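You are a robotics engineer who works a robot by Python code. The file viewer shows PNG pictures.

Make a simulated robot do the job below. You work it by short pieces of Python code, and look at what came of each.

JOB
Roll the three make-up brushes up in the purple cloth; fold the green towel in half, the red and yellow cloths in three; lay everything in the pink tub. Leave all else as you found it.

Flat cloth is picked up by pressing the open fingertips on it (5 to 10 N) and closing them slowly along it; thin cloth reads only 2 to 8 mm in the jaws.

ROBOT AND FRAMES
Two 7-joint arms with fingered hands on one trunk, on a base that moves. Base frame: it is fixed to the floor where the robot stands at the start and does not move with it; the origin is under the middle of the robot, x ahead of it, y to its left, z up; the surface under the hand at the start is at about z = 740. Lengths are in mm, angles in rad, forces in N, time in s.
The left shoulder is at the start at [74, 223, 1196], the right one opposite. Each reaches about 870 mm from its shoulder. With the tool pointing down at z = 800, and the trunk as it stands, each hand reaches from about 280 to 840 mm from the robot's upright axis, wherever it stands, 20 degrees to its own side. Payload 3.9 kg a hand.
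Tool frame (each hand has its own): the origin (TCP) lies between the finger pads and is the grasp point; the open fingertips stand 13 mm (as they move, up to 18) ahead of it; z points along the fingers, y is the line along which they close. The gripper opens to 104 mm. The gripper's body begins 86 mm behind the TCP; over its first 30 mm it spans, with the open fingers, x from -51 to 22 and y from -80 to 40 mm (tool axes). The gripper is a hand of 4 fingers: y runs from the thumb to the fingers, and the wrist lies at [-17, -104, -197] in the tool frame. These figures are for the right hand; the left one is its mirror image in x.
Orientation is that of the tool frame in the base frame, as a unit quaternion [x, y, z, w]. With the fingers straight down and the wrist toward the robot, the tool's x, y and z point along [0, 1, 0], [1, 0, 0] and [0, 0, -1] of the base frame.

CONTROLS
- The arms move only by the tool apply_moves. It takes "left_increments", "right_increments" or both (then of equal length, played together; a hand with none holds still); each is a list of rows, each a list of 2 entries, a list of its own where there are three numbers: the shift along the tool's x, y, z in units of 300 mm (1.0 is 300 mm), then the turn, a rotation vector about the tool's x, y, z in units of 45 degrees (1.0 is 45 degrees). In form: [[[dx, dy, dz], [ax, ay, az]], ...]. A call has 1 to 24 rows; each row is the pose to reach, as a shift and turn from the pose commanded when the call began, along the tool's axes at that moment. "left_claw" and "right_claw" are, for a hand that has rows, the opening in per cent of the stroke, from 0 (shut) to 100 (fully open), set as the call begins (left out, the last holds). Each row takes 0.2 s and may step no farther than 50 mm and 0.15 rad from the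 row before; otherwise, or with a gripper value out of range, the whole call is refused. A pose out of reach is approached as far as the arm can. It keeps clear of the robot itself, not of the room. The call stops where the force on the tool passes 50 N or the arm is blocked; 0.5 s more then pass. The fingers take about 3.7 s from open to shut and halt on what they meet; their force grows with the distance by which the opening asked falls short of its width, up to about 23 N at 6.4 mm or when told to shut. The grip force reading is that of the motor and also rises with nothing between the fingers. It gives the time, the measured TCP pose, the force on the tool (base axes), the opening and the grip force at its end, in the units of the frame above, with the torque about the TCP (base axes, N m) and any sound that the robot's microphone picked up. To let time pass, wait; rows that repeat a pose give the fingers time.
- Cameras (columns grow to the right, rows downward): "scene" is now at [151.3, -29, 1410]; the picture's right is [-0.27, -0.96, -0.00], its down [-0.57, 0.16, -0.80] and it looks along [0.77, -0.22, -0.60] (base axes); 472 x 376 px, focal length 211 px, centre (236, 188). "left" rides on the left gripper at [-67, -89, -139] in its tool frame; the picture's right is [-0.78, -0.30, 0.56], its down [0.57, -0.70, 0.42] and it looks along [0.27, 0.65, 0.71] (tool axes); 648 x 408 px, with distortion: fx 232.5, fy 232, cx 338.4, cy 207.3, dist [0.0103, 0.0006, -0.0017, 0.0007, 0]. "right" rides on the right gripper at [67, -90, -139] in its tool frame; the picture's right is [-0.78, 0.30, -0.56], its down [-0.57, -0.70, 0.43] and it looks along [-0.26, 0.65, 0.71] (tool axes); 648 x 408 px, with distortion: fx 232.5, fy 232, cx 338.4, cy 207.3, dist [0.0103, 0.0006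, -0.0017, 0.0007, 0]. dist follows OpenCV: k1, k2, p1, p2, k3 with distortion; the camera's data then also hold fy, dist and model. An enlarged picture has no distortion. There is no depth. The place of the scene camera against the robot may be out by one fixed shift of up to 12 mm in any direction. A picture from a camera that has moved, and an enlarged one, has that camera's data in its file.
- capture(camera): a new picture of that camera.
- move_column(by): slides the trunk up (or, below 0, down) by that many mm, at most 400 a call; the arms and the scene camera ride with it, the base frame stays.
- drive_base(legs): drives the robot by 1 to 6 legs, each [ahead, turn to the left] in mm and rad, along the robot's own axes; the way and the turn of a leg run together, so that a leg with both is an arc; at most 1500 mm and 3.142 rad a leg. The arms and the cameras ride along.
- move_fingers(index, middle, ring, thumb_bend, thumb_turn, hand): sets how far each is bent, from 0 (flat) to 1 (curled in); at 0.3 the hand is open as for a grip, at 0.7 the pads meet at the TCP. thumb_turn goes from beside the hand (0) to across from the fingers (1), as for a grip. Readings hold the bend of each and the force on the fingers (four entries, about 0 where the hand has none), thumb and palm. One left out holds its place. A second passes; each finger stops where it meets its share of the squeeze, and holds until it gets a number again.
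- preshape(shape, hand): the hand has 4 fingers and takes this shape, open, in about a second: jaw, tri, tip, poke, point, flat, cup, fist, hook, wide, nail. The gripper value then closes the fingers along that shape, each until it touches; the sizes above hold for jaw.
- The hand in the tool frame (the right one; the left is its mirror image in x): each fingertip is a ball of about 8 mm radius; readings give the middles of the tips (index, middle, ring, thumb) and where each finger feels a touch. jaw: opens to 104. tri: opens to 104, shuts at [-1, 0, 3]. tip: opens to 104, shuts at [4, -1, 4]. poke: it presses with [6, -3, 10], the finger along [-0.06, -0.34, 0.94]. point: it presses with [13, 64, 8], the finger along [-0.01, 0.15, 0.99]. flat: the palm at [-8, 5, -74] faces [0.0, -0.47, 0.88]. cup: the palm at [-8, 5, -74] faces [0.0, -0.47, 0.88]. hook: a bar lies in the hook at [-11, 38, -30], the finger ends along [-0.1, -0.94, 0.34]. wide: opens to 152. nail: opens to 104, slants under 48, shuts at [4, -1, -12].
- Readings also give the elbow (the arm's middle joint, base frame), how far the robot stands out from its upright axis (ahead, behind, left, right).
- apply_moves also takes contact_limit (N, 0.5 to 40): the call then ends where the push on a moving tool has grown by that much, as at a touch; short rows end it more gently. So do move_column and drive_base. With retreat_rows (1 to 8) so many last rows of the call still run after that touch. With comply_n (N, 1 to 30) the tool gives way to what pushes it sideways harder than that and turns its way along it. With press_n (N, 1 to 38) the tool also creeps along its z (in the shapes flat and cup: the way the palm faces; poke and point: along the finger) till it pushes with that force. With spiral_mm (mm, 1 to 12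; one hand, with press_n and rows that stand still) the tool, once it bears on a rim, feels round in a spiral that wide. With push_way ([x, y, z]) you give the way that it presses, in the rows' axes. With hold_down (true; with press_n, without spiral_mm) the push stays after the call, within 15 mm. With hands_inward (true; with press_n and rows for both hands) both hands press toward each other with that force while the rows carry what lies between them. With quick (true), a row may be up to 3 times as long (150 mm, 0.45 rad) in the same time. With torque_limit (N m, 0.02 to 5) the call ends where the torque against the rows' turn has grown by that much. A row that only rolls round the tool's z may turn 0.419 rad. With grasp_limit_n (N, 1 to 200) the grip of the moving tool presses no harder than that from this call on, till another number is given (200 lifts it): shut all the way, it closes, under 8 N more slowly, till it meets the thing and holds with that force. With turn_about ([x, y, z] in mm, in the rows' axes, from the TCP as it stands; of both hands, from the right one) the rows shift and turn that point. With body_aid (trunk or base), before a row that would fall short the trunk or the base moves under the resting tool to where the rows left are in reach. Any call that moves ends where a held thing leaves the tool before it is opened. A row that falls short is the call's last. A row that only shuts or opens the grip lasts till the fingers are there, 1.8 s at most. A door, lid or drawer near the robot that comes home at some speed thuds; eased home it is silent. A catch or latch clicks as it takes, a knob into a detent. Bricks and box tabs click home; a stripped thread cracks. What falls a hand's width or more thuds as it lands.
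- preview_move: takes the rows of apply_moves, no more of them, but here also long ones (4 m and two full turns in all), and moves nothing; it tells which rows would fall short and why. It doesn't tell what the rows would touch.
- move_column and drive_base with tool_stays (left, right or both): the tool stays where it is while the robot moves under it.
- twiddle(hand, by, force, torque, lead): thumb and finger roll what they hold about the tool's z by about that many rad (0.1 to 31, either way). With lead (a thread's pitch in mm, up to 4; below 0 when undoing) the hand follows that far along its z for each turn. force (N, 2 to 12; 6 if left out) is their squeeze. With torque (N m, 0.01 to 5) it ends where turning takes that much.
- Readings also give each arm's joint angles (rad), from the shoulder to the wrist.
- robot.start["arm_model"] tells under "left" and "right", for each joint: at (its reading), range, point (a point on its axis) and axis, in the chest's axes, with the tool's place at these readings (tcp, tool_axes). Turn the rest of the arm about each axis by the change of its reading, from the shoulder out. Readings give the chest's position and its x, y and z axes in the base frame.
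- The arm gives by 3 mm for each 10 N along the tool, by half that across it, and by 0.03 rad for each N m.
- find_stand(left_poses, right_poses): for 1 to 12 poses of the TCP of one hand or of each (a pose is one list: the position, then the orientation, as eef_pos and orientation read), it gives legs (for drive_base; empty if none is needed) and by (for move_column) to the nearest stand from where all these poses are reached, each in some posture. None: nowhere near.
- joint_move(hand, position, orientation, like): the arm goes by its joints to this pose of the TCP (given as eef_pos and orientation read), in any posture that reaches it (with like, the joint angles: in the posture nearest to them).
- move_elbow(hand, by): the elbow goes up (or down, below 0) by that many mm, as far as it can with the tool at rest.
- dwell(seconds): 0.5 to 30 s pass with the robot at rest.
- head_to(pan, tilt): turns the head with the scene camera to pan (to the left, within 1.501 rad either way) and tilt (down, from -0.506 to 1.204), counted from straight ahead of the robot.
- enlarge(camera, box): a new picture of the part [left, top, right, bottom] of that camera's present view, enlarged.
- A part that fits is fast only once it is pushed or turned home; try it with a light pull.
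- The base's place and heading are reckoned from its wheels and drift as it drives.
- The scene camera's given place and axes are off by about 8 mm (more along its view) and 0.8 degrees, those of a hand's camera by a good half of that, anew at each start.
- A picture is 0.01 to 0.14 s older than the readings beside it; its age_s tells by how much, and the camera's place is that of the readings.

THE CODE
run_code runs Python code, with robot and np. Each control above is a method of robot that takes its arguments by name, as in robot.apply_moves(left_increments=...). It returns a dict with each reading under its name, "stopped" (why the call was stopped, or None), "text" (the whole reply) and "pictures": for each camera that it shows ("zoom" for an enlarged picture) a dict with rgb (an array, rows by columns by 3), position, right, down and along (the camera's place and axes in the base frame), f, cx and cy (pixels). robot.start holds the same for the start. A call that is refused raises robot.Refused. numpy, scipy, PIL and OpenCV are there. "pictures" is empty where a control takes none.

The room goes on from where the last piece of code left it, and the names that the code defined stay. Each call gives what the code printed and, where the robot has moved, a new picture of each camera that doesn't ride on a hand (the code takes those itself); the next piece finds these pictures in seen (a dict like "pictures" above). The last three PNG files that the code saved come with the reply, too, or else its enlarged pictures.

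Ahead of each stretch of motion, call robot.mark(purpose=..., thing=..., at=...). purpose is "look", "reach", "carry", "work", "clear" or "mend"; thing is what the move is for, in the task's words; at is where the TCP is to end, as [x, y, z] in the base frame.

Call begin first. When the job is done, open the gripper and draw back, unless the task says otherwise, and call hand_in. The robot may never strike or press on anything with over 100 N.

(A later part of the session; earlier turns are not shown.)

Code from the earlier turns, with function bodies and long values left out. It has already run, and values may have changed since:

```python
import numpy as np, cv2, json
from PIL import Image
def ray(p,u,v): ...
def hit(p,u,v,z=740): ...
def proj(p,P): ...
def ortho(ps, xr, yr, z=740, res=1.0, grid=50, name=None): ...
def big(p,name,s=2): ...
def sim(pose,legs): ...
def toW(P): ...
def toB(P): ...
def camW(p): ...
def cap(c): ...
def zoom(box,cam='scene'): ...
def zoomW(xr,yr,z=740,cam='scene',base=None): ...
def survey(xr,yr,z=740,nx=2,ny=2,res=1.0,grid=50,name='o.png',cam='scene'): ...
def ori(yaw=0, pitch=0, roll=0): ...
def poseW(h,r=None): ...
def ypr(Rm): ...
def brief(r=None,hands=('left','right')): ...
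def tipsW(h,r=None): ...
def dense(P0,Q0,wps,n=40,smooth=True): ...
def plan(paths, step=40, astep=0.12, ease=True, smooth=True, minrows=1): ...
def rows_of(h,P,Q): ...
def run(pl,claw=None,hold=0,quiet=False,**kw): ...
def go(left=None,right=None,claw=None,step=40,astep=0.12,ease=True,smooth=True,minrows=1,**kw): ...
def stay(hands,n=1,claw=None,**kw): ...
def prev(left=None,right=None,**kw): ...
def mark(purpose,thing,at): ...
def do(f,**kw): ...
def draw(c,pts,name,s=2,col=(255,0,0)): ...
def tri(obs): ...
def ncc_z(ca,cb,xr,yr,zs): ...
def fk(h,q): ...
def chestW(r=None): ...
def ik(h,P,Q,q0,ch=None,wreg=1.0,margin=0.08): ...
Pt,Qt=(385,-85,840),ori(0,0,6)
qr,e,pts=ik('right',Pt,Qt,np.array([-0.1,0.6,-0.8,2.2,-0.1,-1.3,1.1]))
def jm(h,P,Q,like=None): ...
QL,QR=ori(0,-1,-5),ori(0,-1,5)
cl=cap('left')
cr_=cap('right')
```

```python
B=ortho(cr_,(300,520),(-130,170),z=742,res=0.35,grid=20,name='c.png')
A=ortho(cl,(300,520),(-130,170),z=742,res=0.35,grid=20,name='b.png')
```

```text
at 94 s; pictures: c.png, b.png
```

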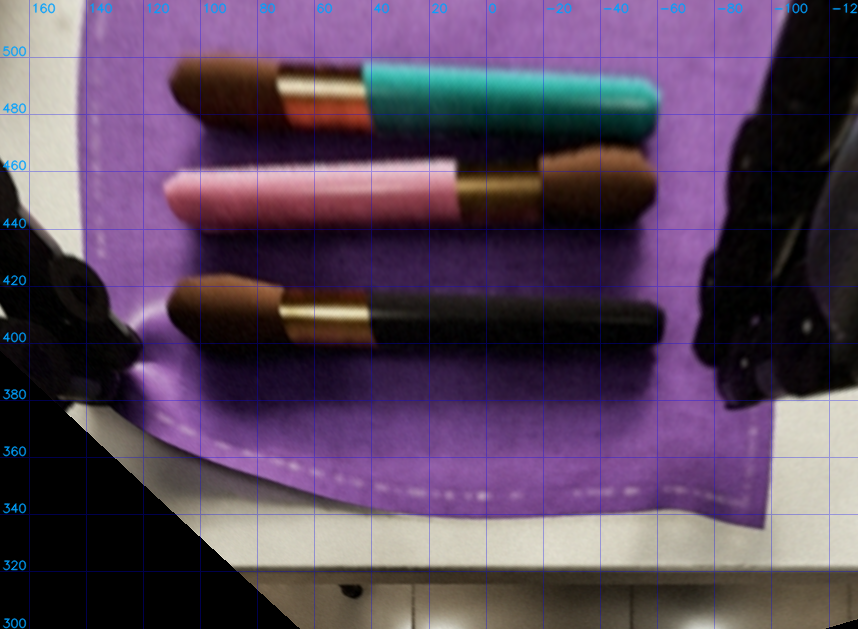

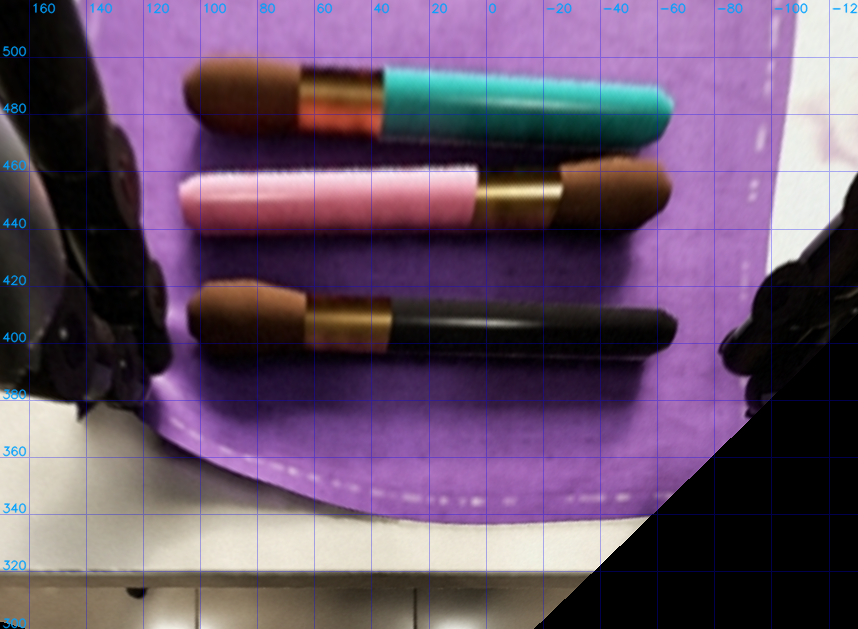

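```python
mark('mend','near hem of the purple cloth',(372,-78,752))
QR2=ori(0,1.5,2.5)
r=go(right=[((372,-78,765),QR2),((372,-78,756),QR2)],step=5,claw=24,hold=1)
r=stay(['right'],4,press_n=7)
print(tipsW('right').round(1))
r=stay(['right'],8,claw=0,press_n=7,grasp_limit_n=15)
print(tipsW('right').round(1))
mark('work','near hem of the purple cloth',(380,-78,770))
r=go(right=[((378,-78,770),ori(0,0,4))],step=6)
cl=cap('left');cr_=cap('right')
big(cl,'a.png');big(cr_,'b.png')
big(zoomW((320,520),(-130,170)),'c.png')
```

```text
t 95.5 stopped: None | chest [5.000e+00 1.000e+00 1.196e+03]
  right [372.4 -77.7 754.9] [-0.   1.2  2.3] F [0.2 0.2 0.7] open 24.8 gf 0.0 ff [0.1, 0.0, 0.0, 0.0, 0.0, 0.0] elb [  30. -357.  943.]
   ["right joints allow a turn about the tool's z of: [0.873, -5.76]"]
t 96.8 stopped: None | chest [4.000e+00 1.000e+00 1.196e+03]
  right [372.9 -77.1 751.2] [0.1 1.2 2.4] F [-0.8 -1.8  9.7] open 23.6 gf 0.1 ff [0.0, 0.0, 0.0, 0.1, 0.0, 0.1] elb [  31. -356.  942.]
   ["right joints allow a turn about the tool's z of: [0.873, -5.76]"]
[[ 393.1  -68.   747.8]
 [ 392.6  -87.8  747.2]
 [ 392.5 -108.7  750.6]
 [ 352.   -78.8  747.4]]
t 100.1 stopped: None | chest [4.000e+00 1.000e+00 1.196e+03]
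  right [372.8 -76.6 750.6] [0.1 1.5 2.5] F [-1.5  0.   8.5] open 0.0 gf 14.5 ff [0.1, 0.0, 0.1, 0.0, 0.1, 0.0] elb [  29. -356.  942.]
   ["right joints allow a turn about the tool's z of: [0.873, -5.76]"]
[[ 378.3  -69.3  745.8]
 [ 374.9  -88.3  747.1]
 [ 373.3 -105.9  748.9]
 [ 370.7  -77.5  747. ]]
t 101.6 stopped: None | chest [5.000e+00 1.000e+00 1.196e+03]
  right [377.5 -79.  766.8] [-0.1 -0.4  4. ] F [-0.3 -0.1  0.5] open 0.0 gf 3.5 ff [0.1, 0.0, 0.0, 0.1, 0.1, 0.0] elb [  35. -358.  942.]
   ["right joints allow a turn about the tool's z of: [0.873, -5.76]"]
at 102 s; pictures: scene, a.png, b.png, c.png
```

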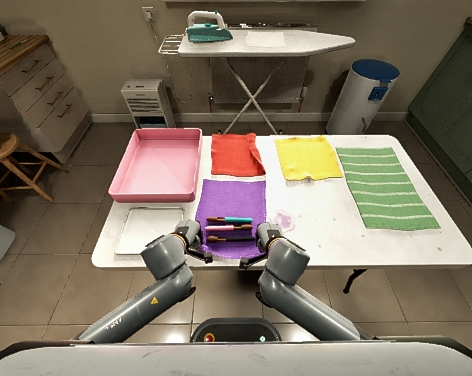

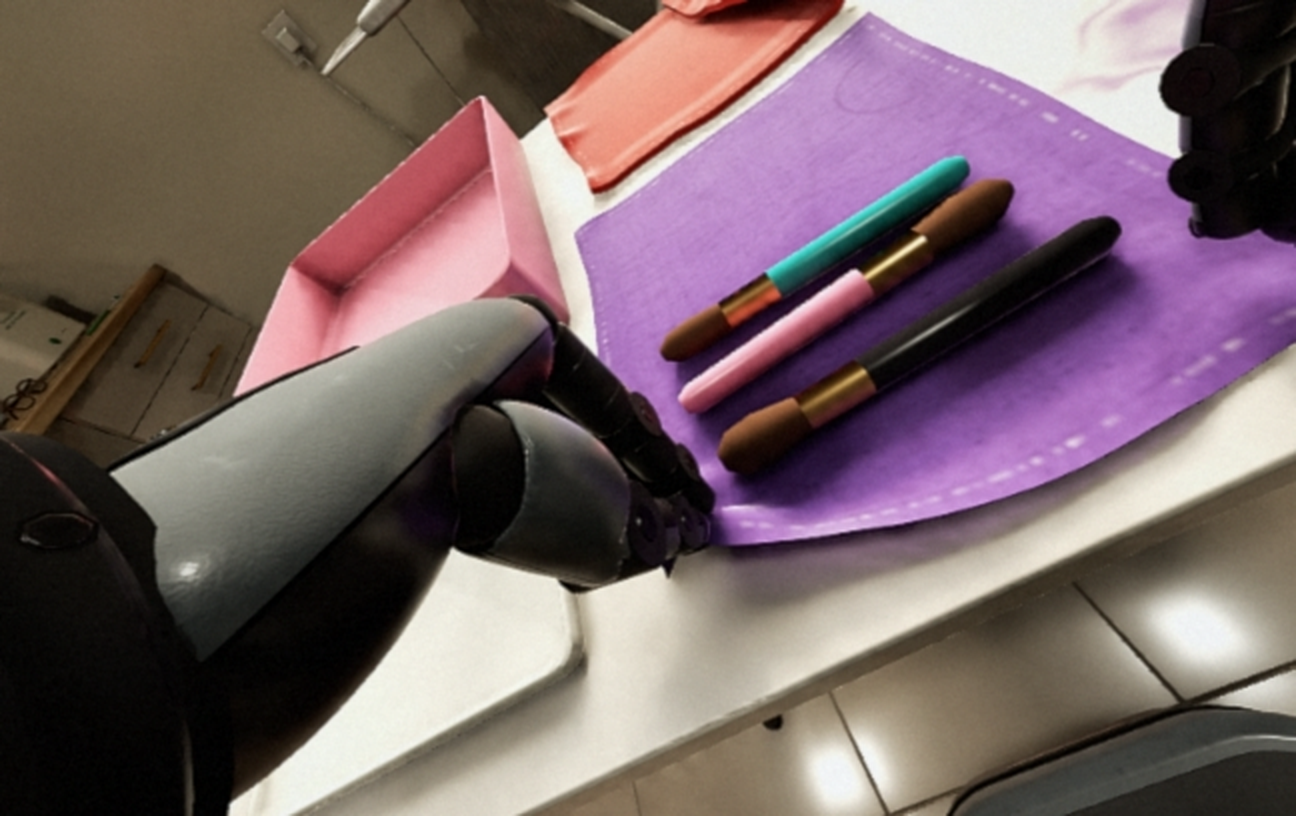

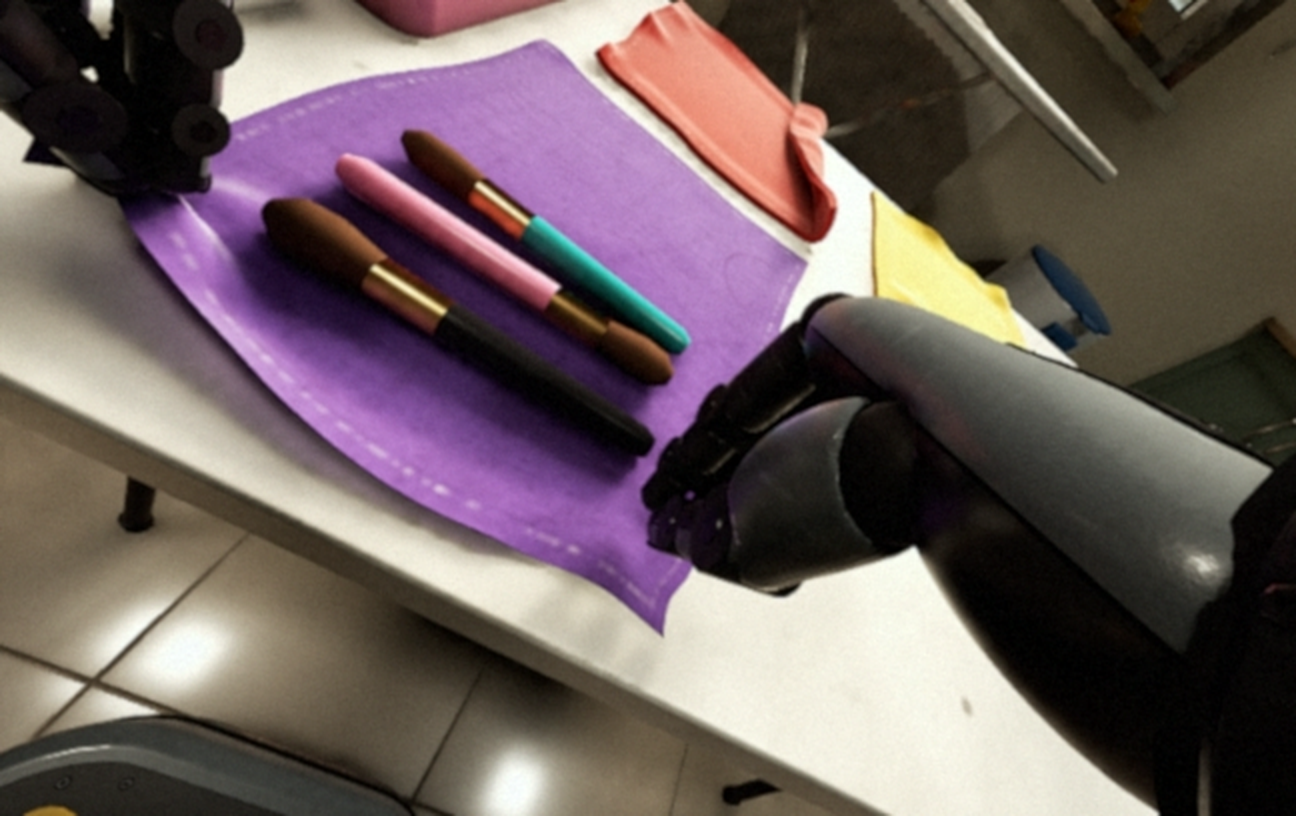

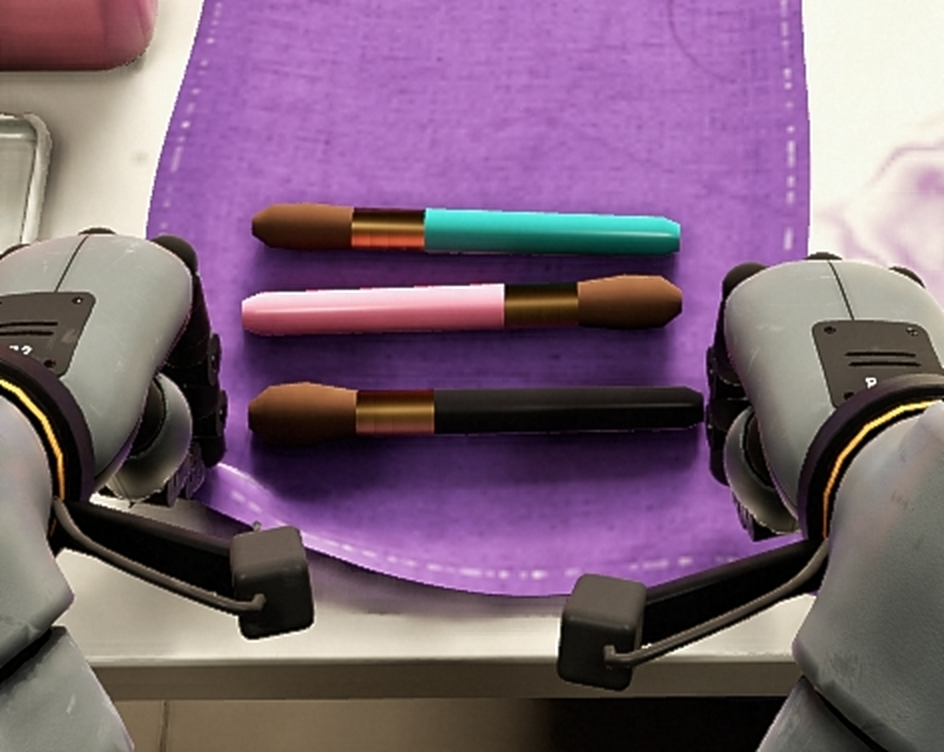

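```python
mark('mend','near hem of the purple cloth',(382,-80,752))
QR2=ori(0,1.0,2.0)
r=go(right=[((382,-80,765),QR2),((382,-80,756),QR2)],step=3,claw=46,hold=3)
r=stay(['right'],4,press_n=6)
print(tipsW('right').round(1))
cl0=cap('left')
r=stay(['right'],10,claw=0,press_n=6,grasp_limit_n=15)
print(tipsW('right').round(1))
cl=cap('left');cr_=cap('right')
big(cr_,'b.png')
big(zoom([530,40,648,160],'left'),'a.png')
```

```text
t 104.3 stopped: None | chest [5.000e+00 1.000e+00 1.196e+03]
  right [382.4 -80.1 755.5] [0.2 1.3 1.9] F [0.1 0.  0.5] open 45.3 gf 0.1 ff [0.0, 0.0, 0.1, 0.1, 0.1, 0.0] elb [  36. -354.  940.]
   ["right joints allow a turn about the tool's z of: [0.698, -5.76]"]
t 105.3 stopped: None | chest [4.000e+00 1.000e+00 1.196e+03]
  right [382.5 -79.2 750.8] [0.2 1.3 1.9] F [-0.9 -0.9  7.6] open 45.8 gf 0.0 ff [0.0, 0.0, 0.0, 0.0, 5.6, 0.1] elb [  36. -354.  940.]
   ["right joints allow a turn about the tool's z of: [0.873, -5.76]"]
[[ 414.   -68.7  747.6]
 [ 414.5  -90.2  747. ]
 [ 413.8 -111.3  749.9]
 [ 350.7  -79.9  746.4]]
t 109.7 stopped: None | chest [4.000e+00 1.000e+00 1.196e+03]
  right [382.7 -78.9 752.3] [0.2 1.5 1.8] F [ 0.2 -0.7  6.3] open 0.0 gf 14.6 ff [0.1, 0.0, 0.1, 0.0, 0.0, 0.0] elb [  36. -354.  940.]
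   ["right joints allow a turn about the tool's z of: [0.873, -5.76]"]
[[ 383.   -70.8  749.6]
 [ 385.9  -91.1  747.1]
 [ 382.7 -107.9  751.3]
 [ 375.1  -79.6  748.5]]
at 110 s; pictures: scene, b.png, a.png
```

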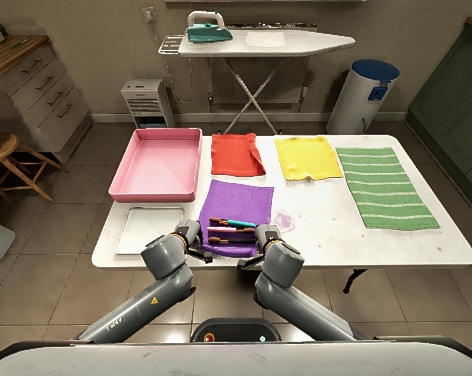

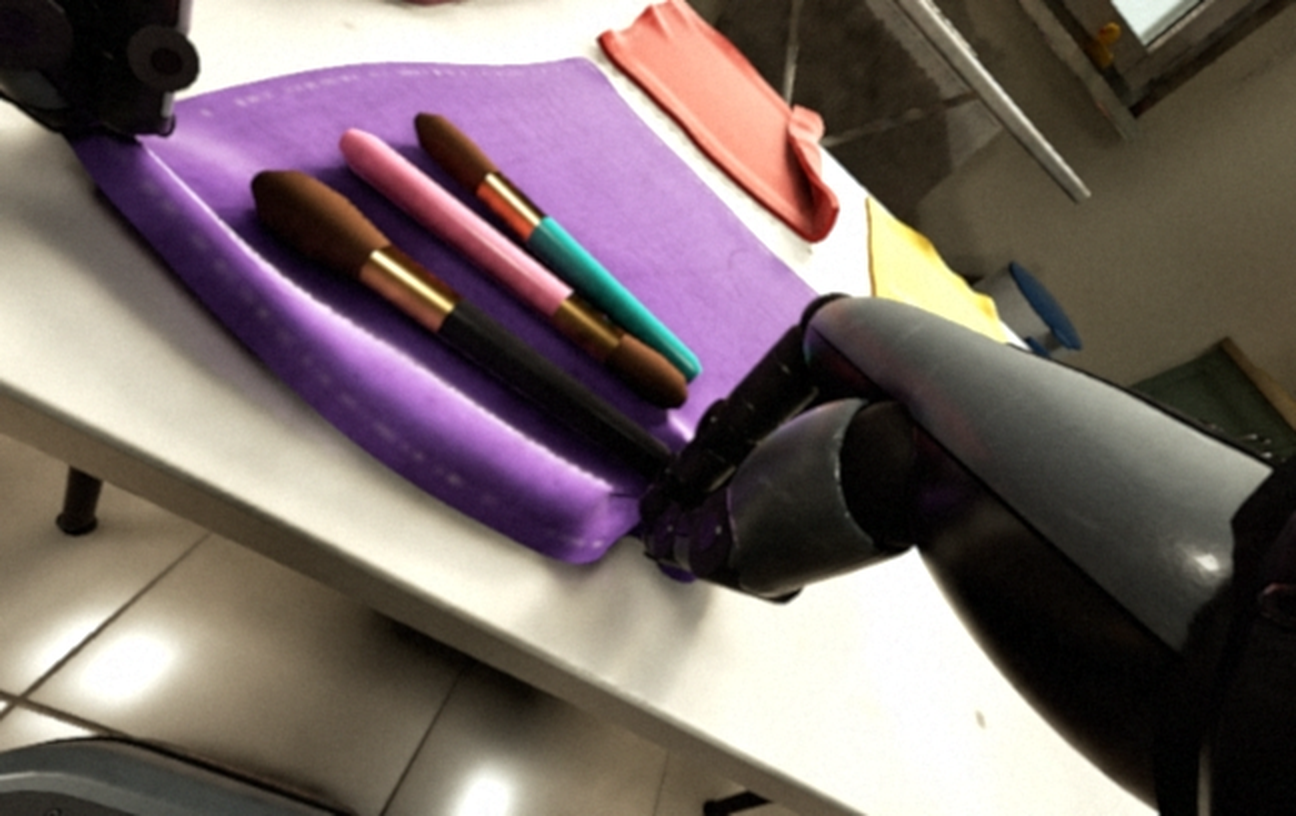

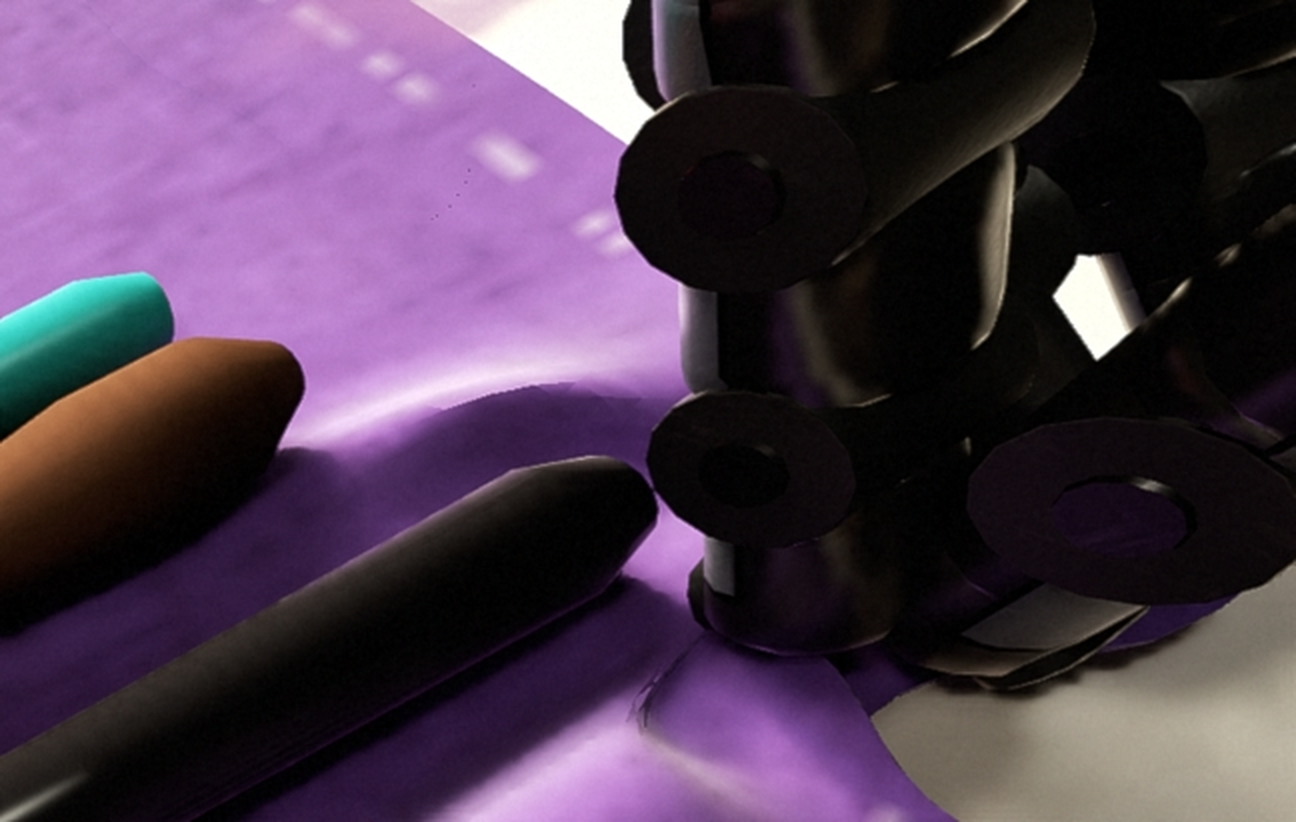

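```python
mark('work','near hem of the purple cloth',(378,-82,772))
r=go(right=[((378,-82,772),ori(0,0,4))],step=6)
cl=cap('left');cr_=cap('right')
big(cr_,'b.png');big(cl,'a.png')
raw,ps=survey((300,700),(-180,200),nx=2,ny=2,res=0.5,grid=20,z=745)
```

```text
t 111.2 stopped: None | chest [5.000e+00 1.000e+00 1.196e+03]
  right [377.2 -82.6 769.6] [ 0.2 -0.2  4.2] F [0.3 0.  0.5] open 0.0 gf 14.6 ff [0.0, 0.1, 0.0, 0.0, 0.0, 0.1] elb [  31. -360.  944.]
   ["right joints allow a turn about the tool's z of: [0.873, -5.76]"]
at 111 s; pictures: scene, b.png, a.png, o.png
```

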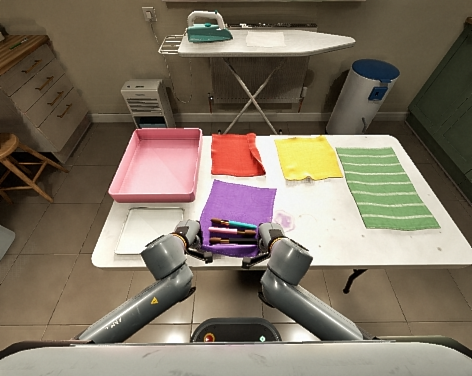

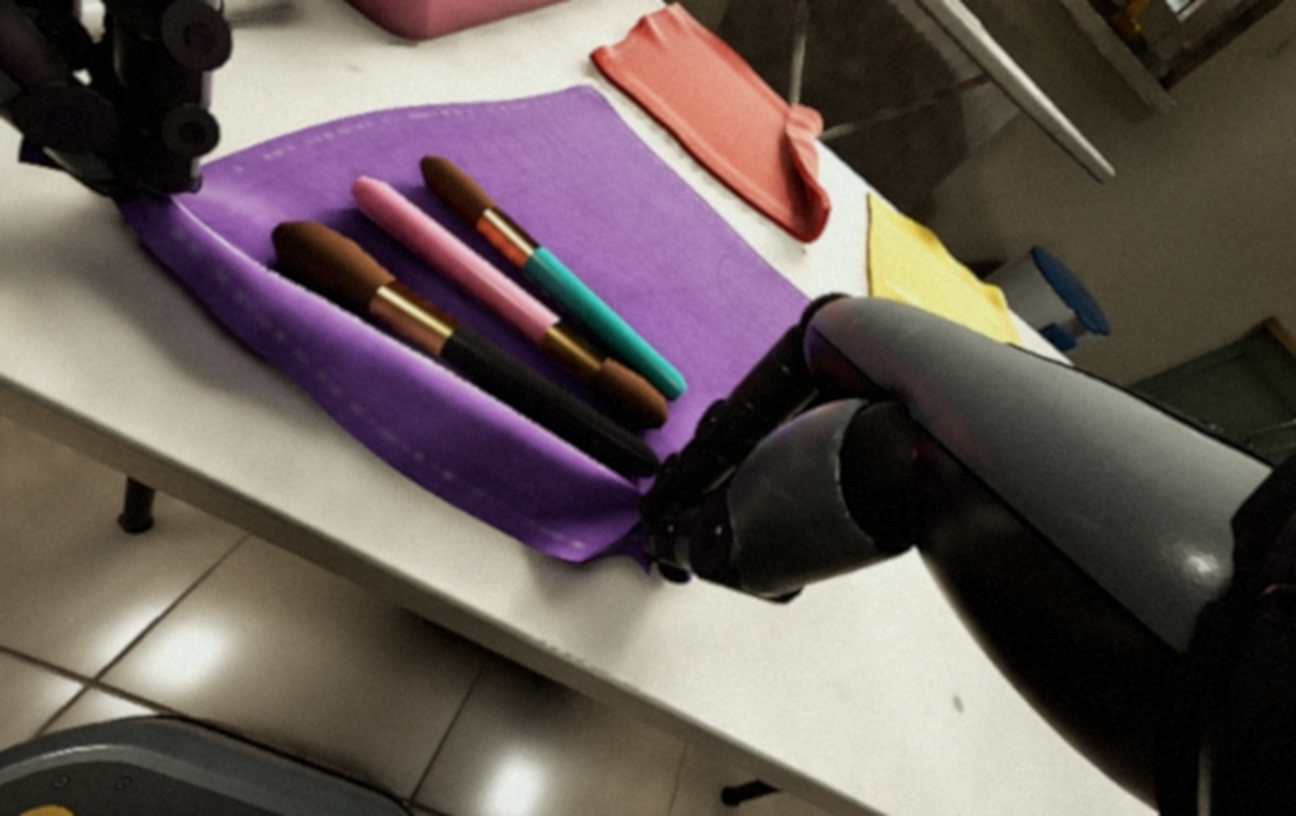

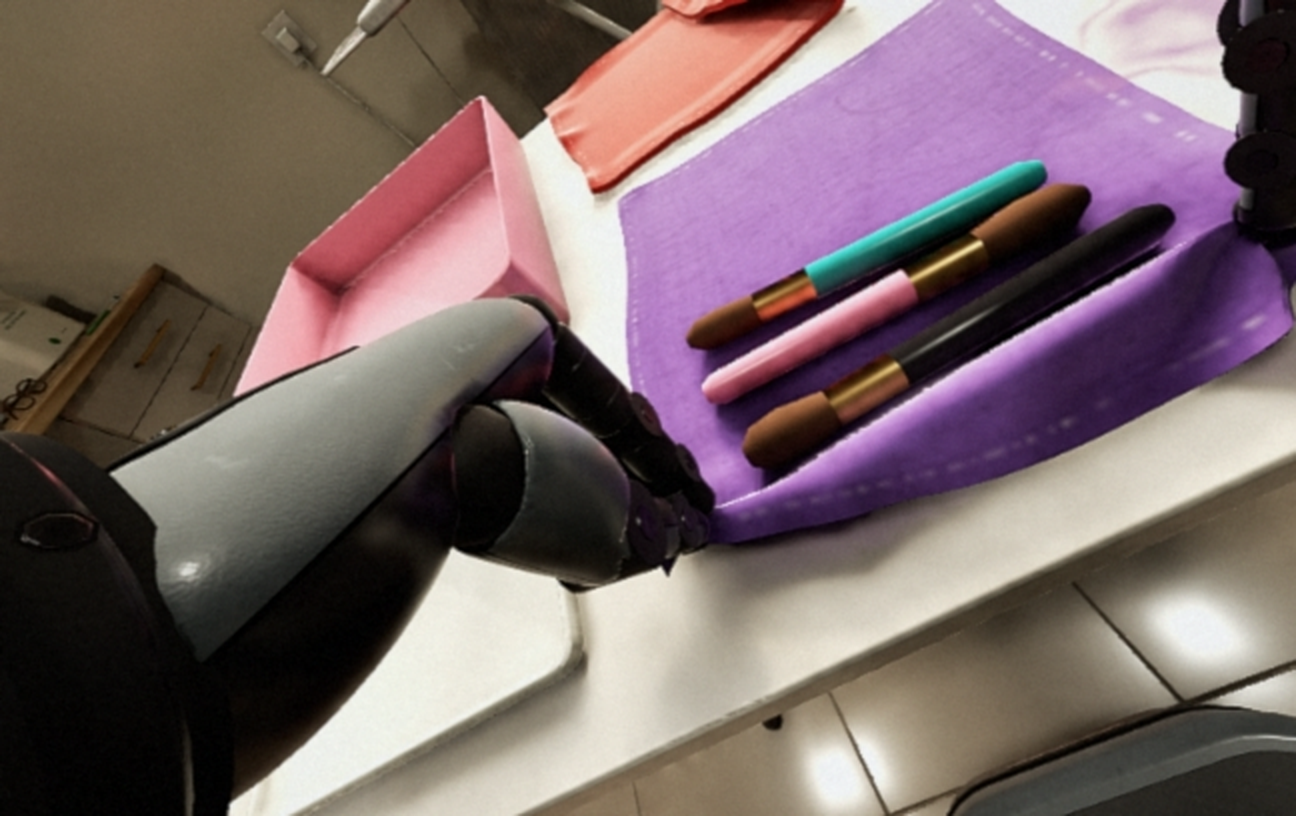

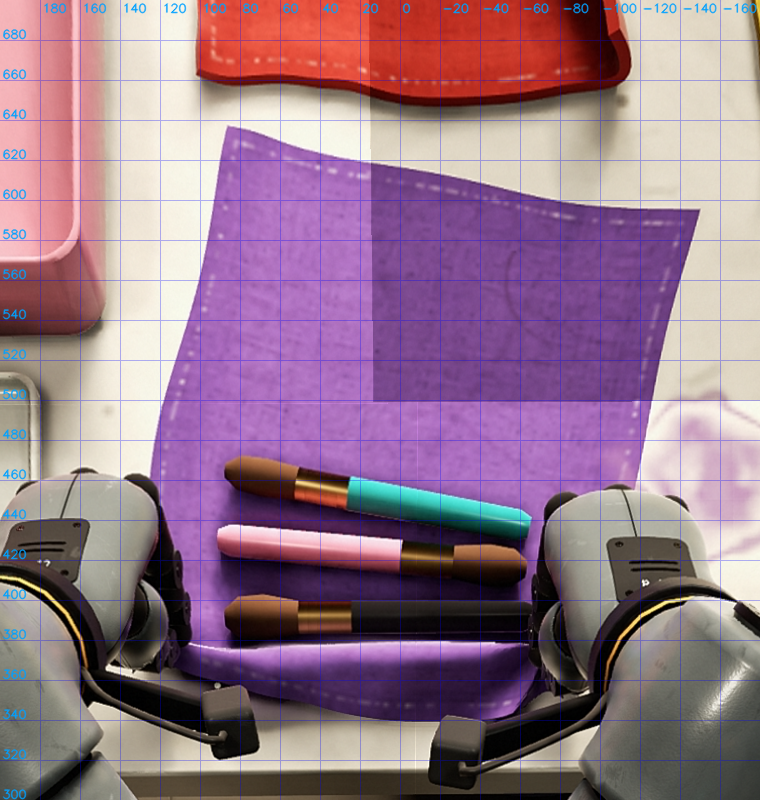

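```python
mark('work','flap of the purple cloth over the brushes',(486,101,775))
r=go(left=[((400,116,786),ori(-3,-4,-5)),((435,110,792),ori(-7,-12,-5)),((484,101,778),ori(-10,-22,-5))],
     right=[((384,-83,784),ori(-3,-4,4)),((403,-87,789),ori(-7,-12,5)),((434,-92,779),ori(-10,-22,5))],step=9)
def views(xr=(320,680),yr=(-180,200),z=745):
    global cl,cr_,ps
    cl=cap('left');cr_=cap('right')
    Image.fromarray(np.vstack([cl['rgb'],cr_['rgb']])).resize((1134,1428),Image.LANCZOS).save('a.png')
    raw,ps=survey(xr,yr,nx=1,ny=1,res=0.5,grid=20,z=z)
views()
```

```text
t 114.5 stopped: None | chest [4.000e+00 1.000e+00 1.196e+03]
  left [484.1 101.1 777.3] [-10.  -21.8  -4.8] F [-0.2  0.1  0.5] open 0.0 gf 15.2 ff [0.0, 0.0, 0.0, 0.0, 0.0, 0.0] elb [192. 355. 963.]
  right [434.3 -92.1 779.2] [-10.1 -21.9   5. ] F [-0.8  0.2  0.6] open 0.0 gf 15.3 ff [0.0, 0.0, 0.0, 0.0, 0.0, 0.0] elb [ 119. -308.  922.]
   ["left joints allow a turn about the tool's z of: [2.618, -0.873]", "right joints allow a turn about the tool's z of: [0.698, -4.189]"]
at 115 s; pictures: scene, a.png, o.png
```

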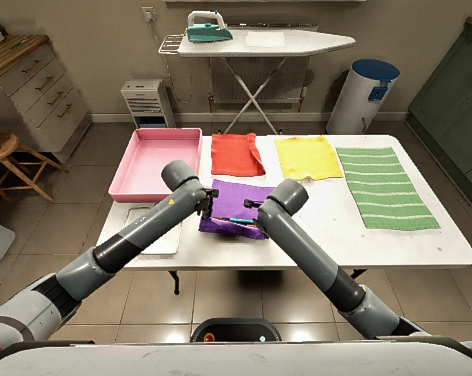

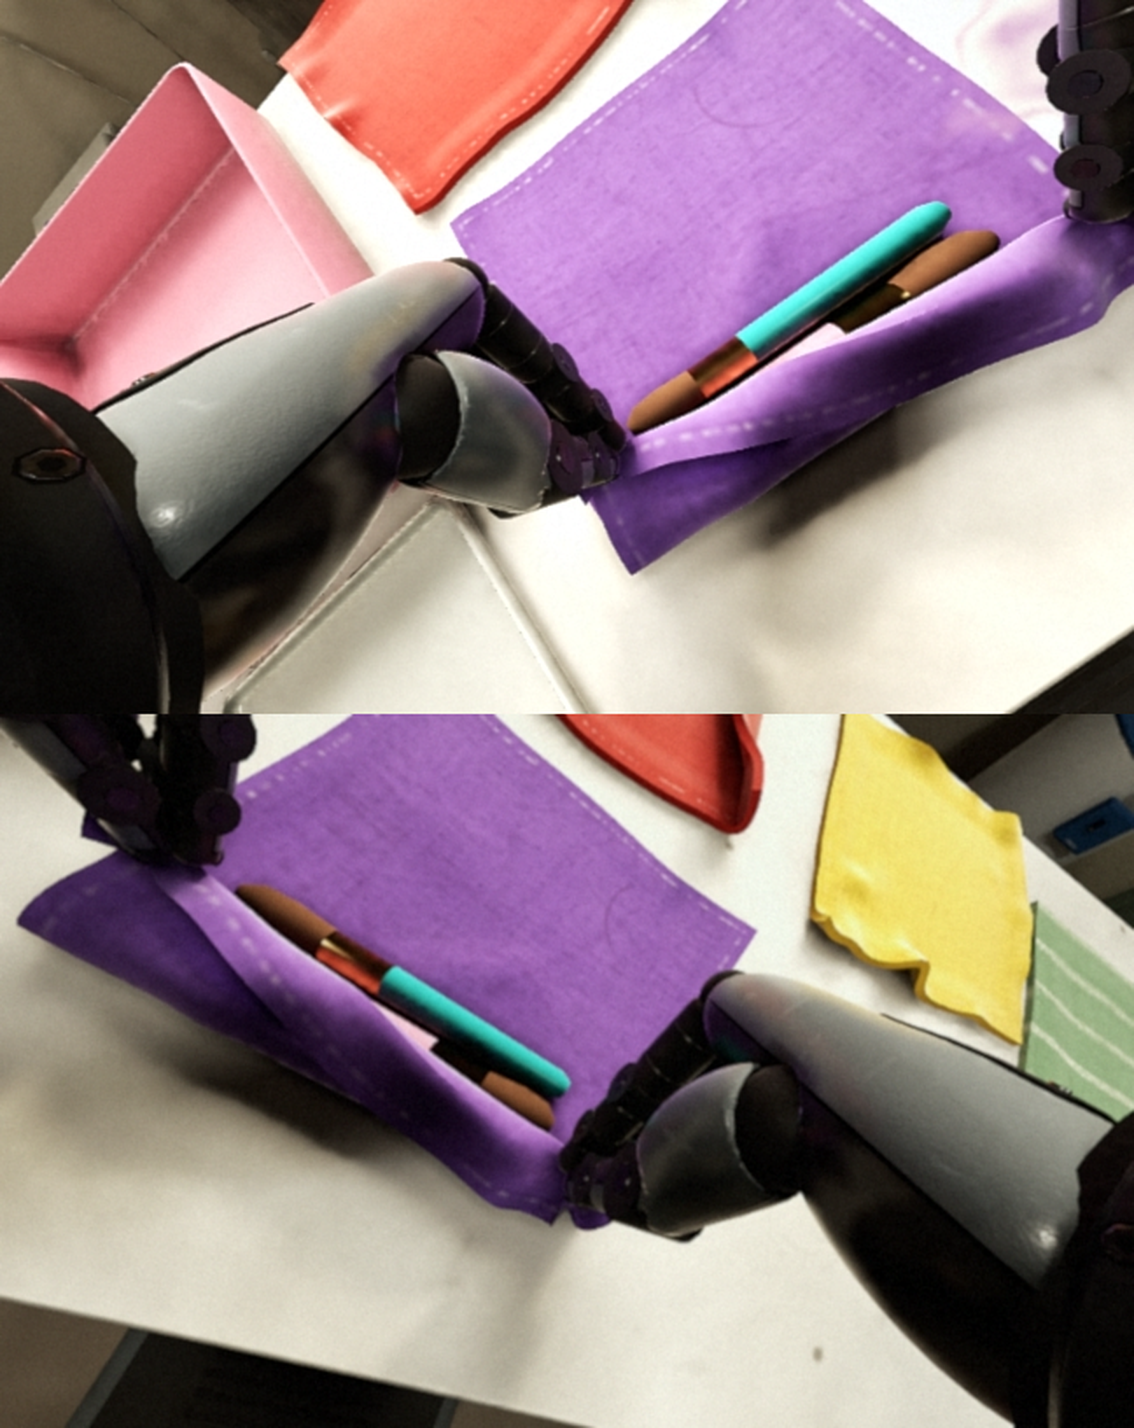

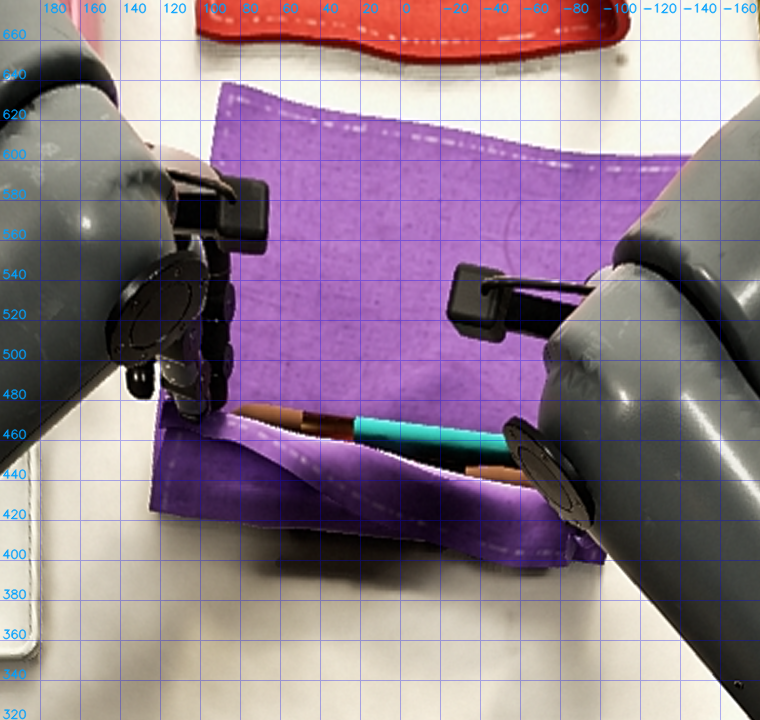

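```python
mark('work','flap of the purple cloth over the brushes',(526,94,757))
r=go(left=[((512,96,776),ori(-9,-26,-5)),((526,94,768),ori(-8,-28,-5)),((527,94,757),ori(-8,-30,-5))],
     right=[((485,-100,777),ori(-9,-26,5)),((505,-104,769),ori(-8,-28,5)),((507,-104,757),ori(-8,-30,5))],step=8)
views()
```

```text
t 117.6 stopped: None | chest [6.000e+00 1.000e+00 1.196e+03]
  left [527.3  93.7 757.2] [ -8.  -30.3  -5. ] F [0.1 0.3 0.6] open 0.0 gf 14.7 ff [0.0, 0.0, 0.0, 0.1, 0.0, 0.0] elb [245. 317. 975.]
  right [ 507.3 -104.7  756.7] [ -8.1 -30.1   4.9] F [-0.2 -0.1  1.8] open 0.0 gf 14.6 ff [0.0, 0.1, 0.0, 0.0, 0.1, 0.1] elb [ 196. -292.  939.]
   ["left joints allow a turn about the tool's z of: [1.571, -0.873]", "right joints allow a turn about the tool's z of: [0.873, -2.094]"]
at 119 s; pictures: scene, a.png, o.png
```

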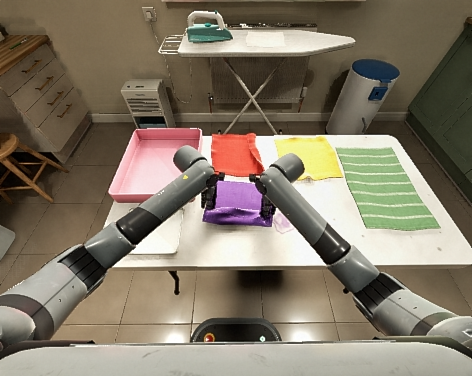

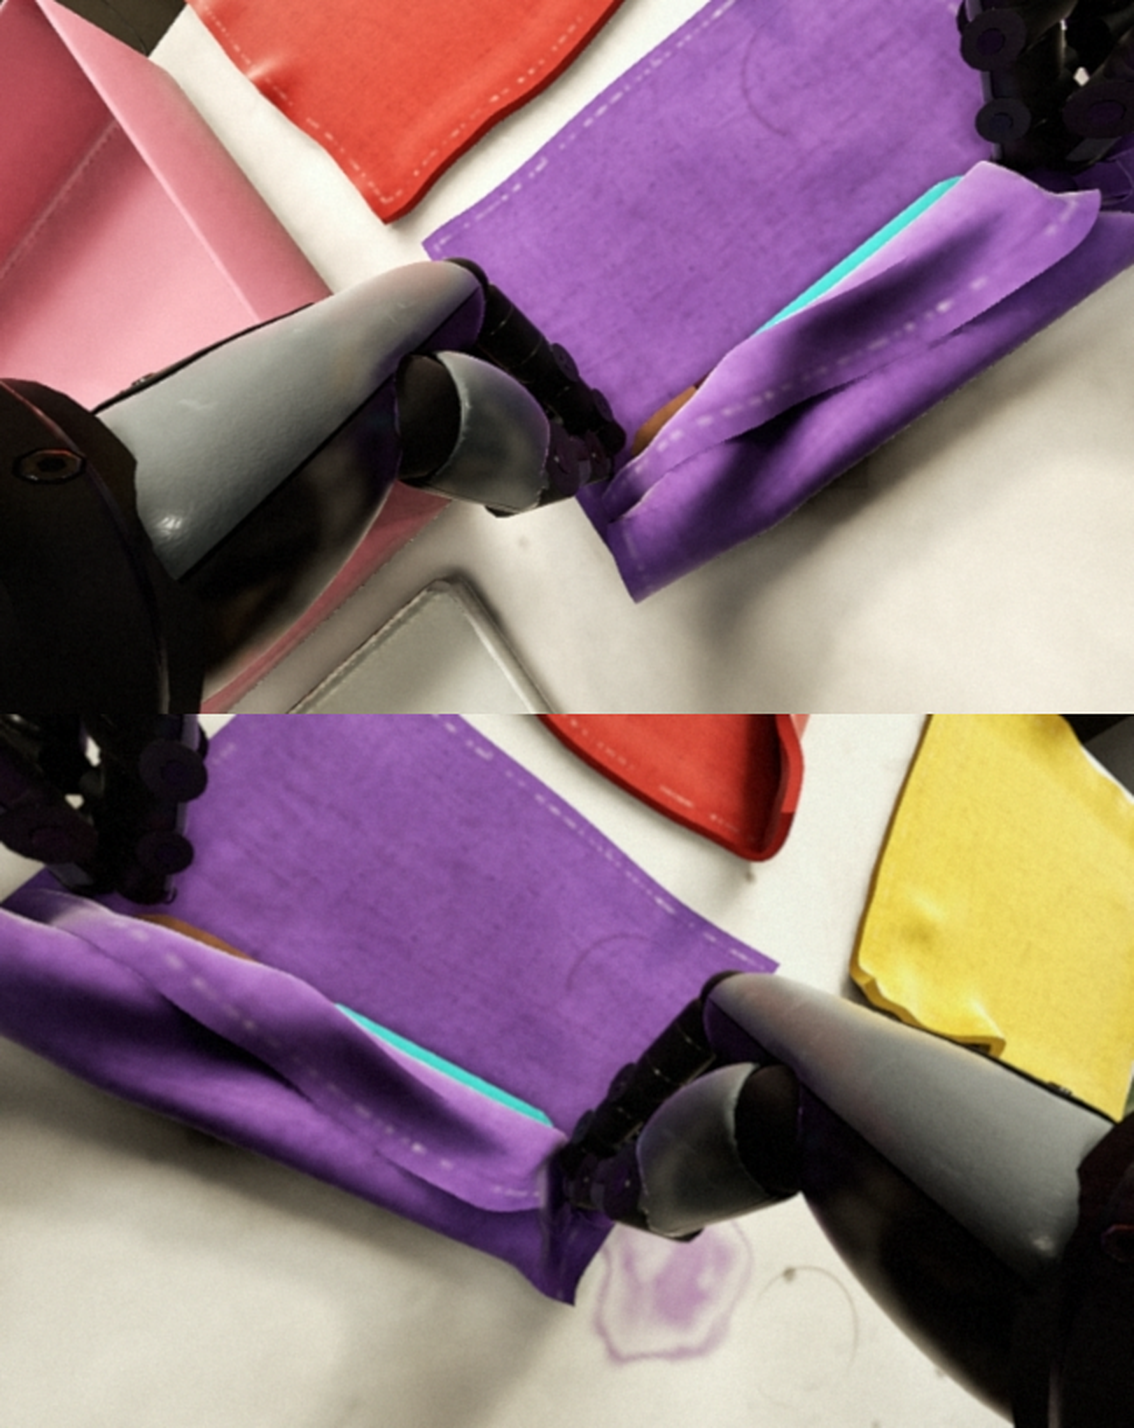

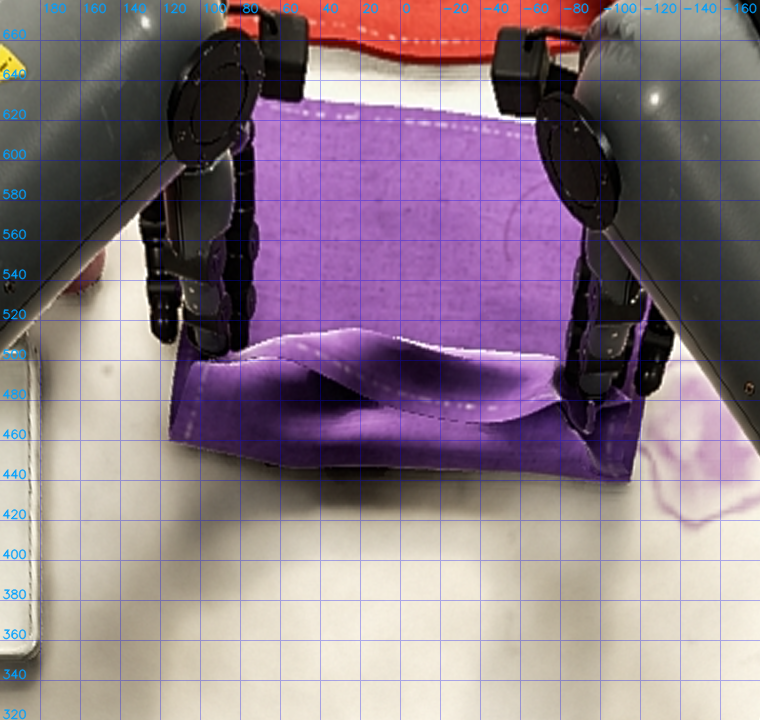

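```python
mark('clear','flap of the purple cloth',(545,100,800))
r=go(left=[((530,94,764),ori(-8,-28,-5))],right=[((510,-104,764),ori(-8,-28,5))],claw=22,step=3,ease=False,hold=3)
r=go(left=[((542,96,780),ori(-8,-20,-5)),((535,104,805),ori(-8,-8,-8))],right=[((522,-108,780),ori(-8,-20,5)),((515,-112,805),ori(-8,-8,8))],step=12)
views()
```

```text
t 120.5 stopped: None | chest [5.000e+00 1.000e+00 1.196e+03]
  left [529.5  94.5 764.5] [ -8.3 -28.1  -5.1] F [-0.1  0.1  0.3] open 22.2 gf 0.0 ff [0.0, 0.0, 0.1, 0.1, 0.0, 0.0] elb [240. 322. 975.]
  right [ 509.5 -103.6  763.6] [ -8.  -28.3   5.1] F [-0.2 -0.3  0.5] open 21.6 gf 0.1 ff [0.1, 0.0, 0.0, 0.0, 0.0, 0.0] elb [ 194. -293.  939.]
   ["left joints allow a turn about the tool's z of: [1.571, -0.873]", "right joints allow a turn about the tool's z of: [0.873, -2.094]"]
t 122.3 stopped: None | chest [5.000e+00 1.000e+00 1.196e+03]
  left [535.4 103.7 804.4] [-7.6 -7.8 -7.9] F [0.1 0.  0.1] open 22.3 gf 0.0 ff [0.0, 0.1, 0.1, 0.0, 0.0, 0.0] elb [185. 363. 965.]
  right [ 515.2 -111.7  805.3] [-8.2 -7.6  7.8] F [0.  0.6 0.5] open 21.7 gf 0.1 ff [0.0, 0.0, 0.1, 0.0, 0.1, 0.0] elb [ 141. -319.  930.]
   ["left joints allow a turn about the tool's z of: [3.665, -1.222]", "right joints allow a turn about the tool's z of: [1.047, -4.014]"]
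at 122 s; pictures: scene, a.png, o.png
```

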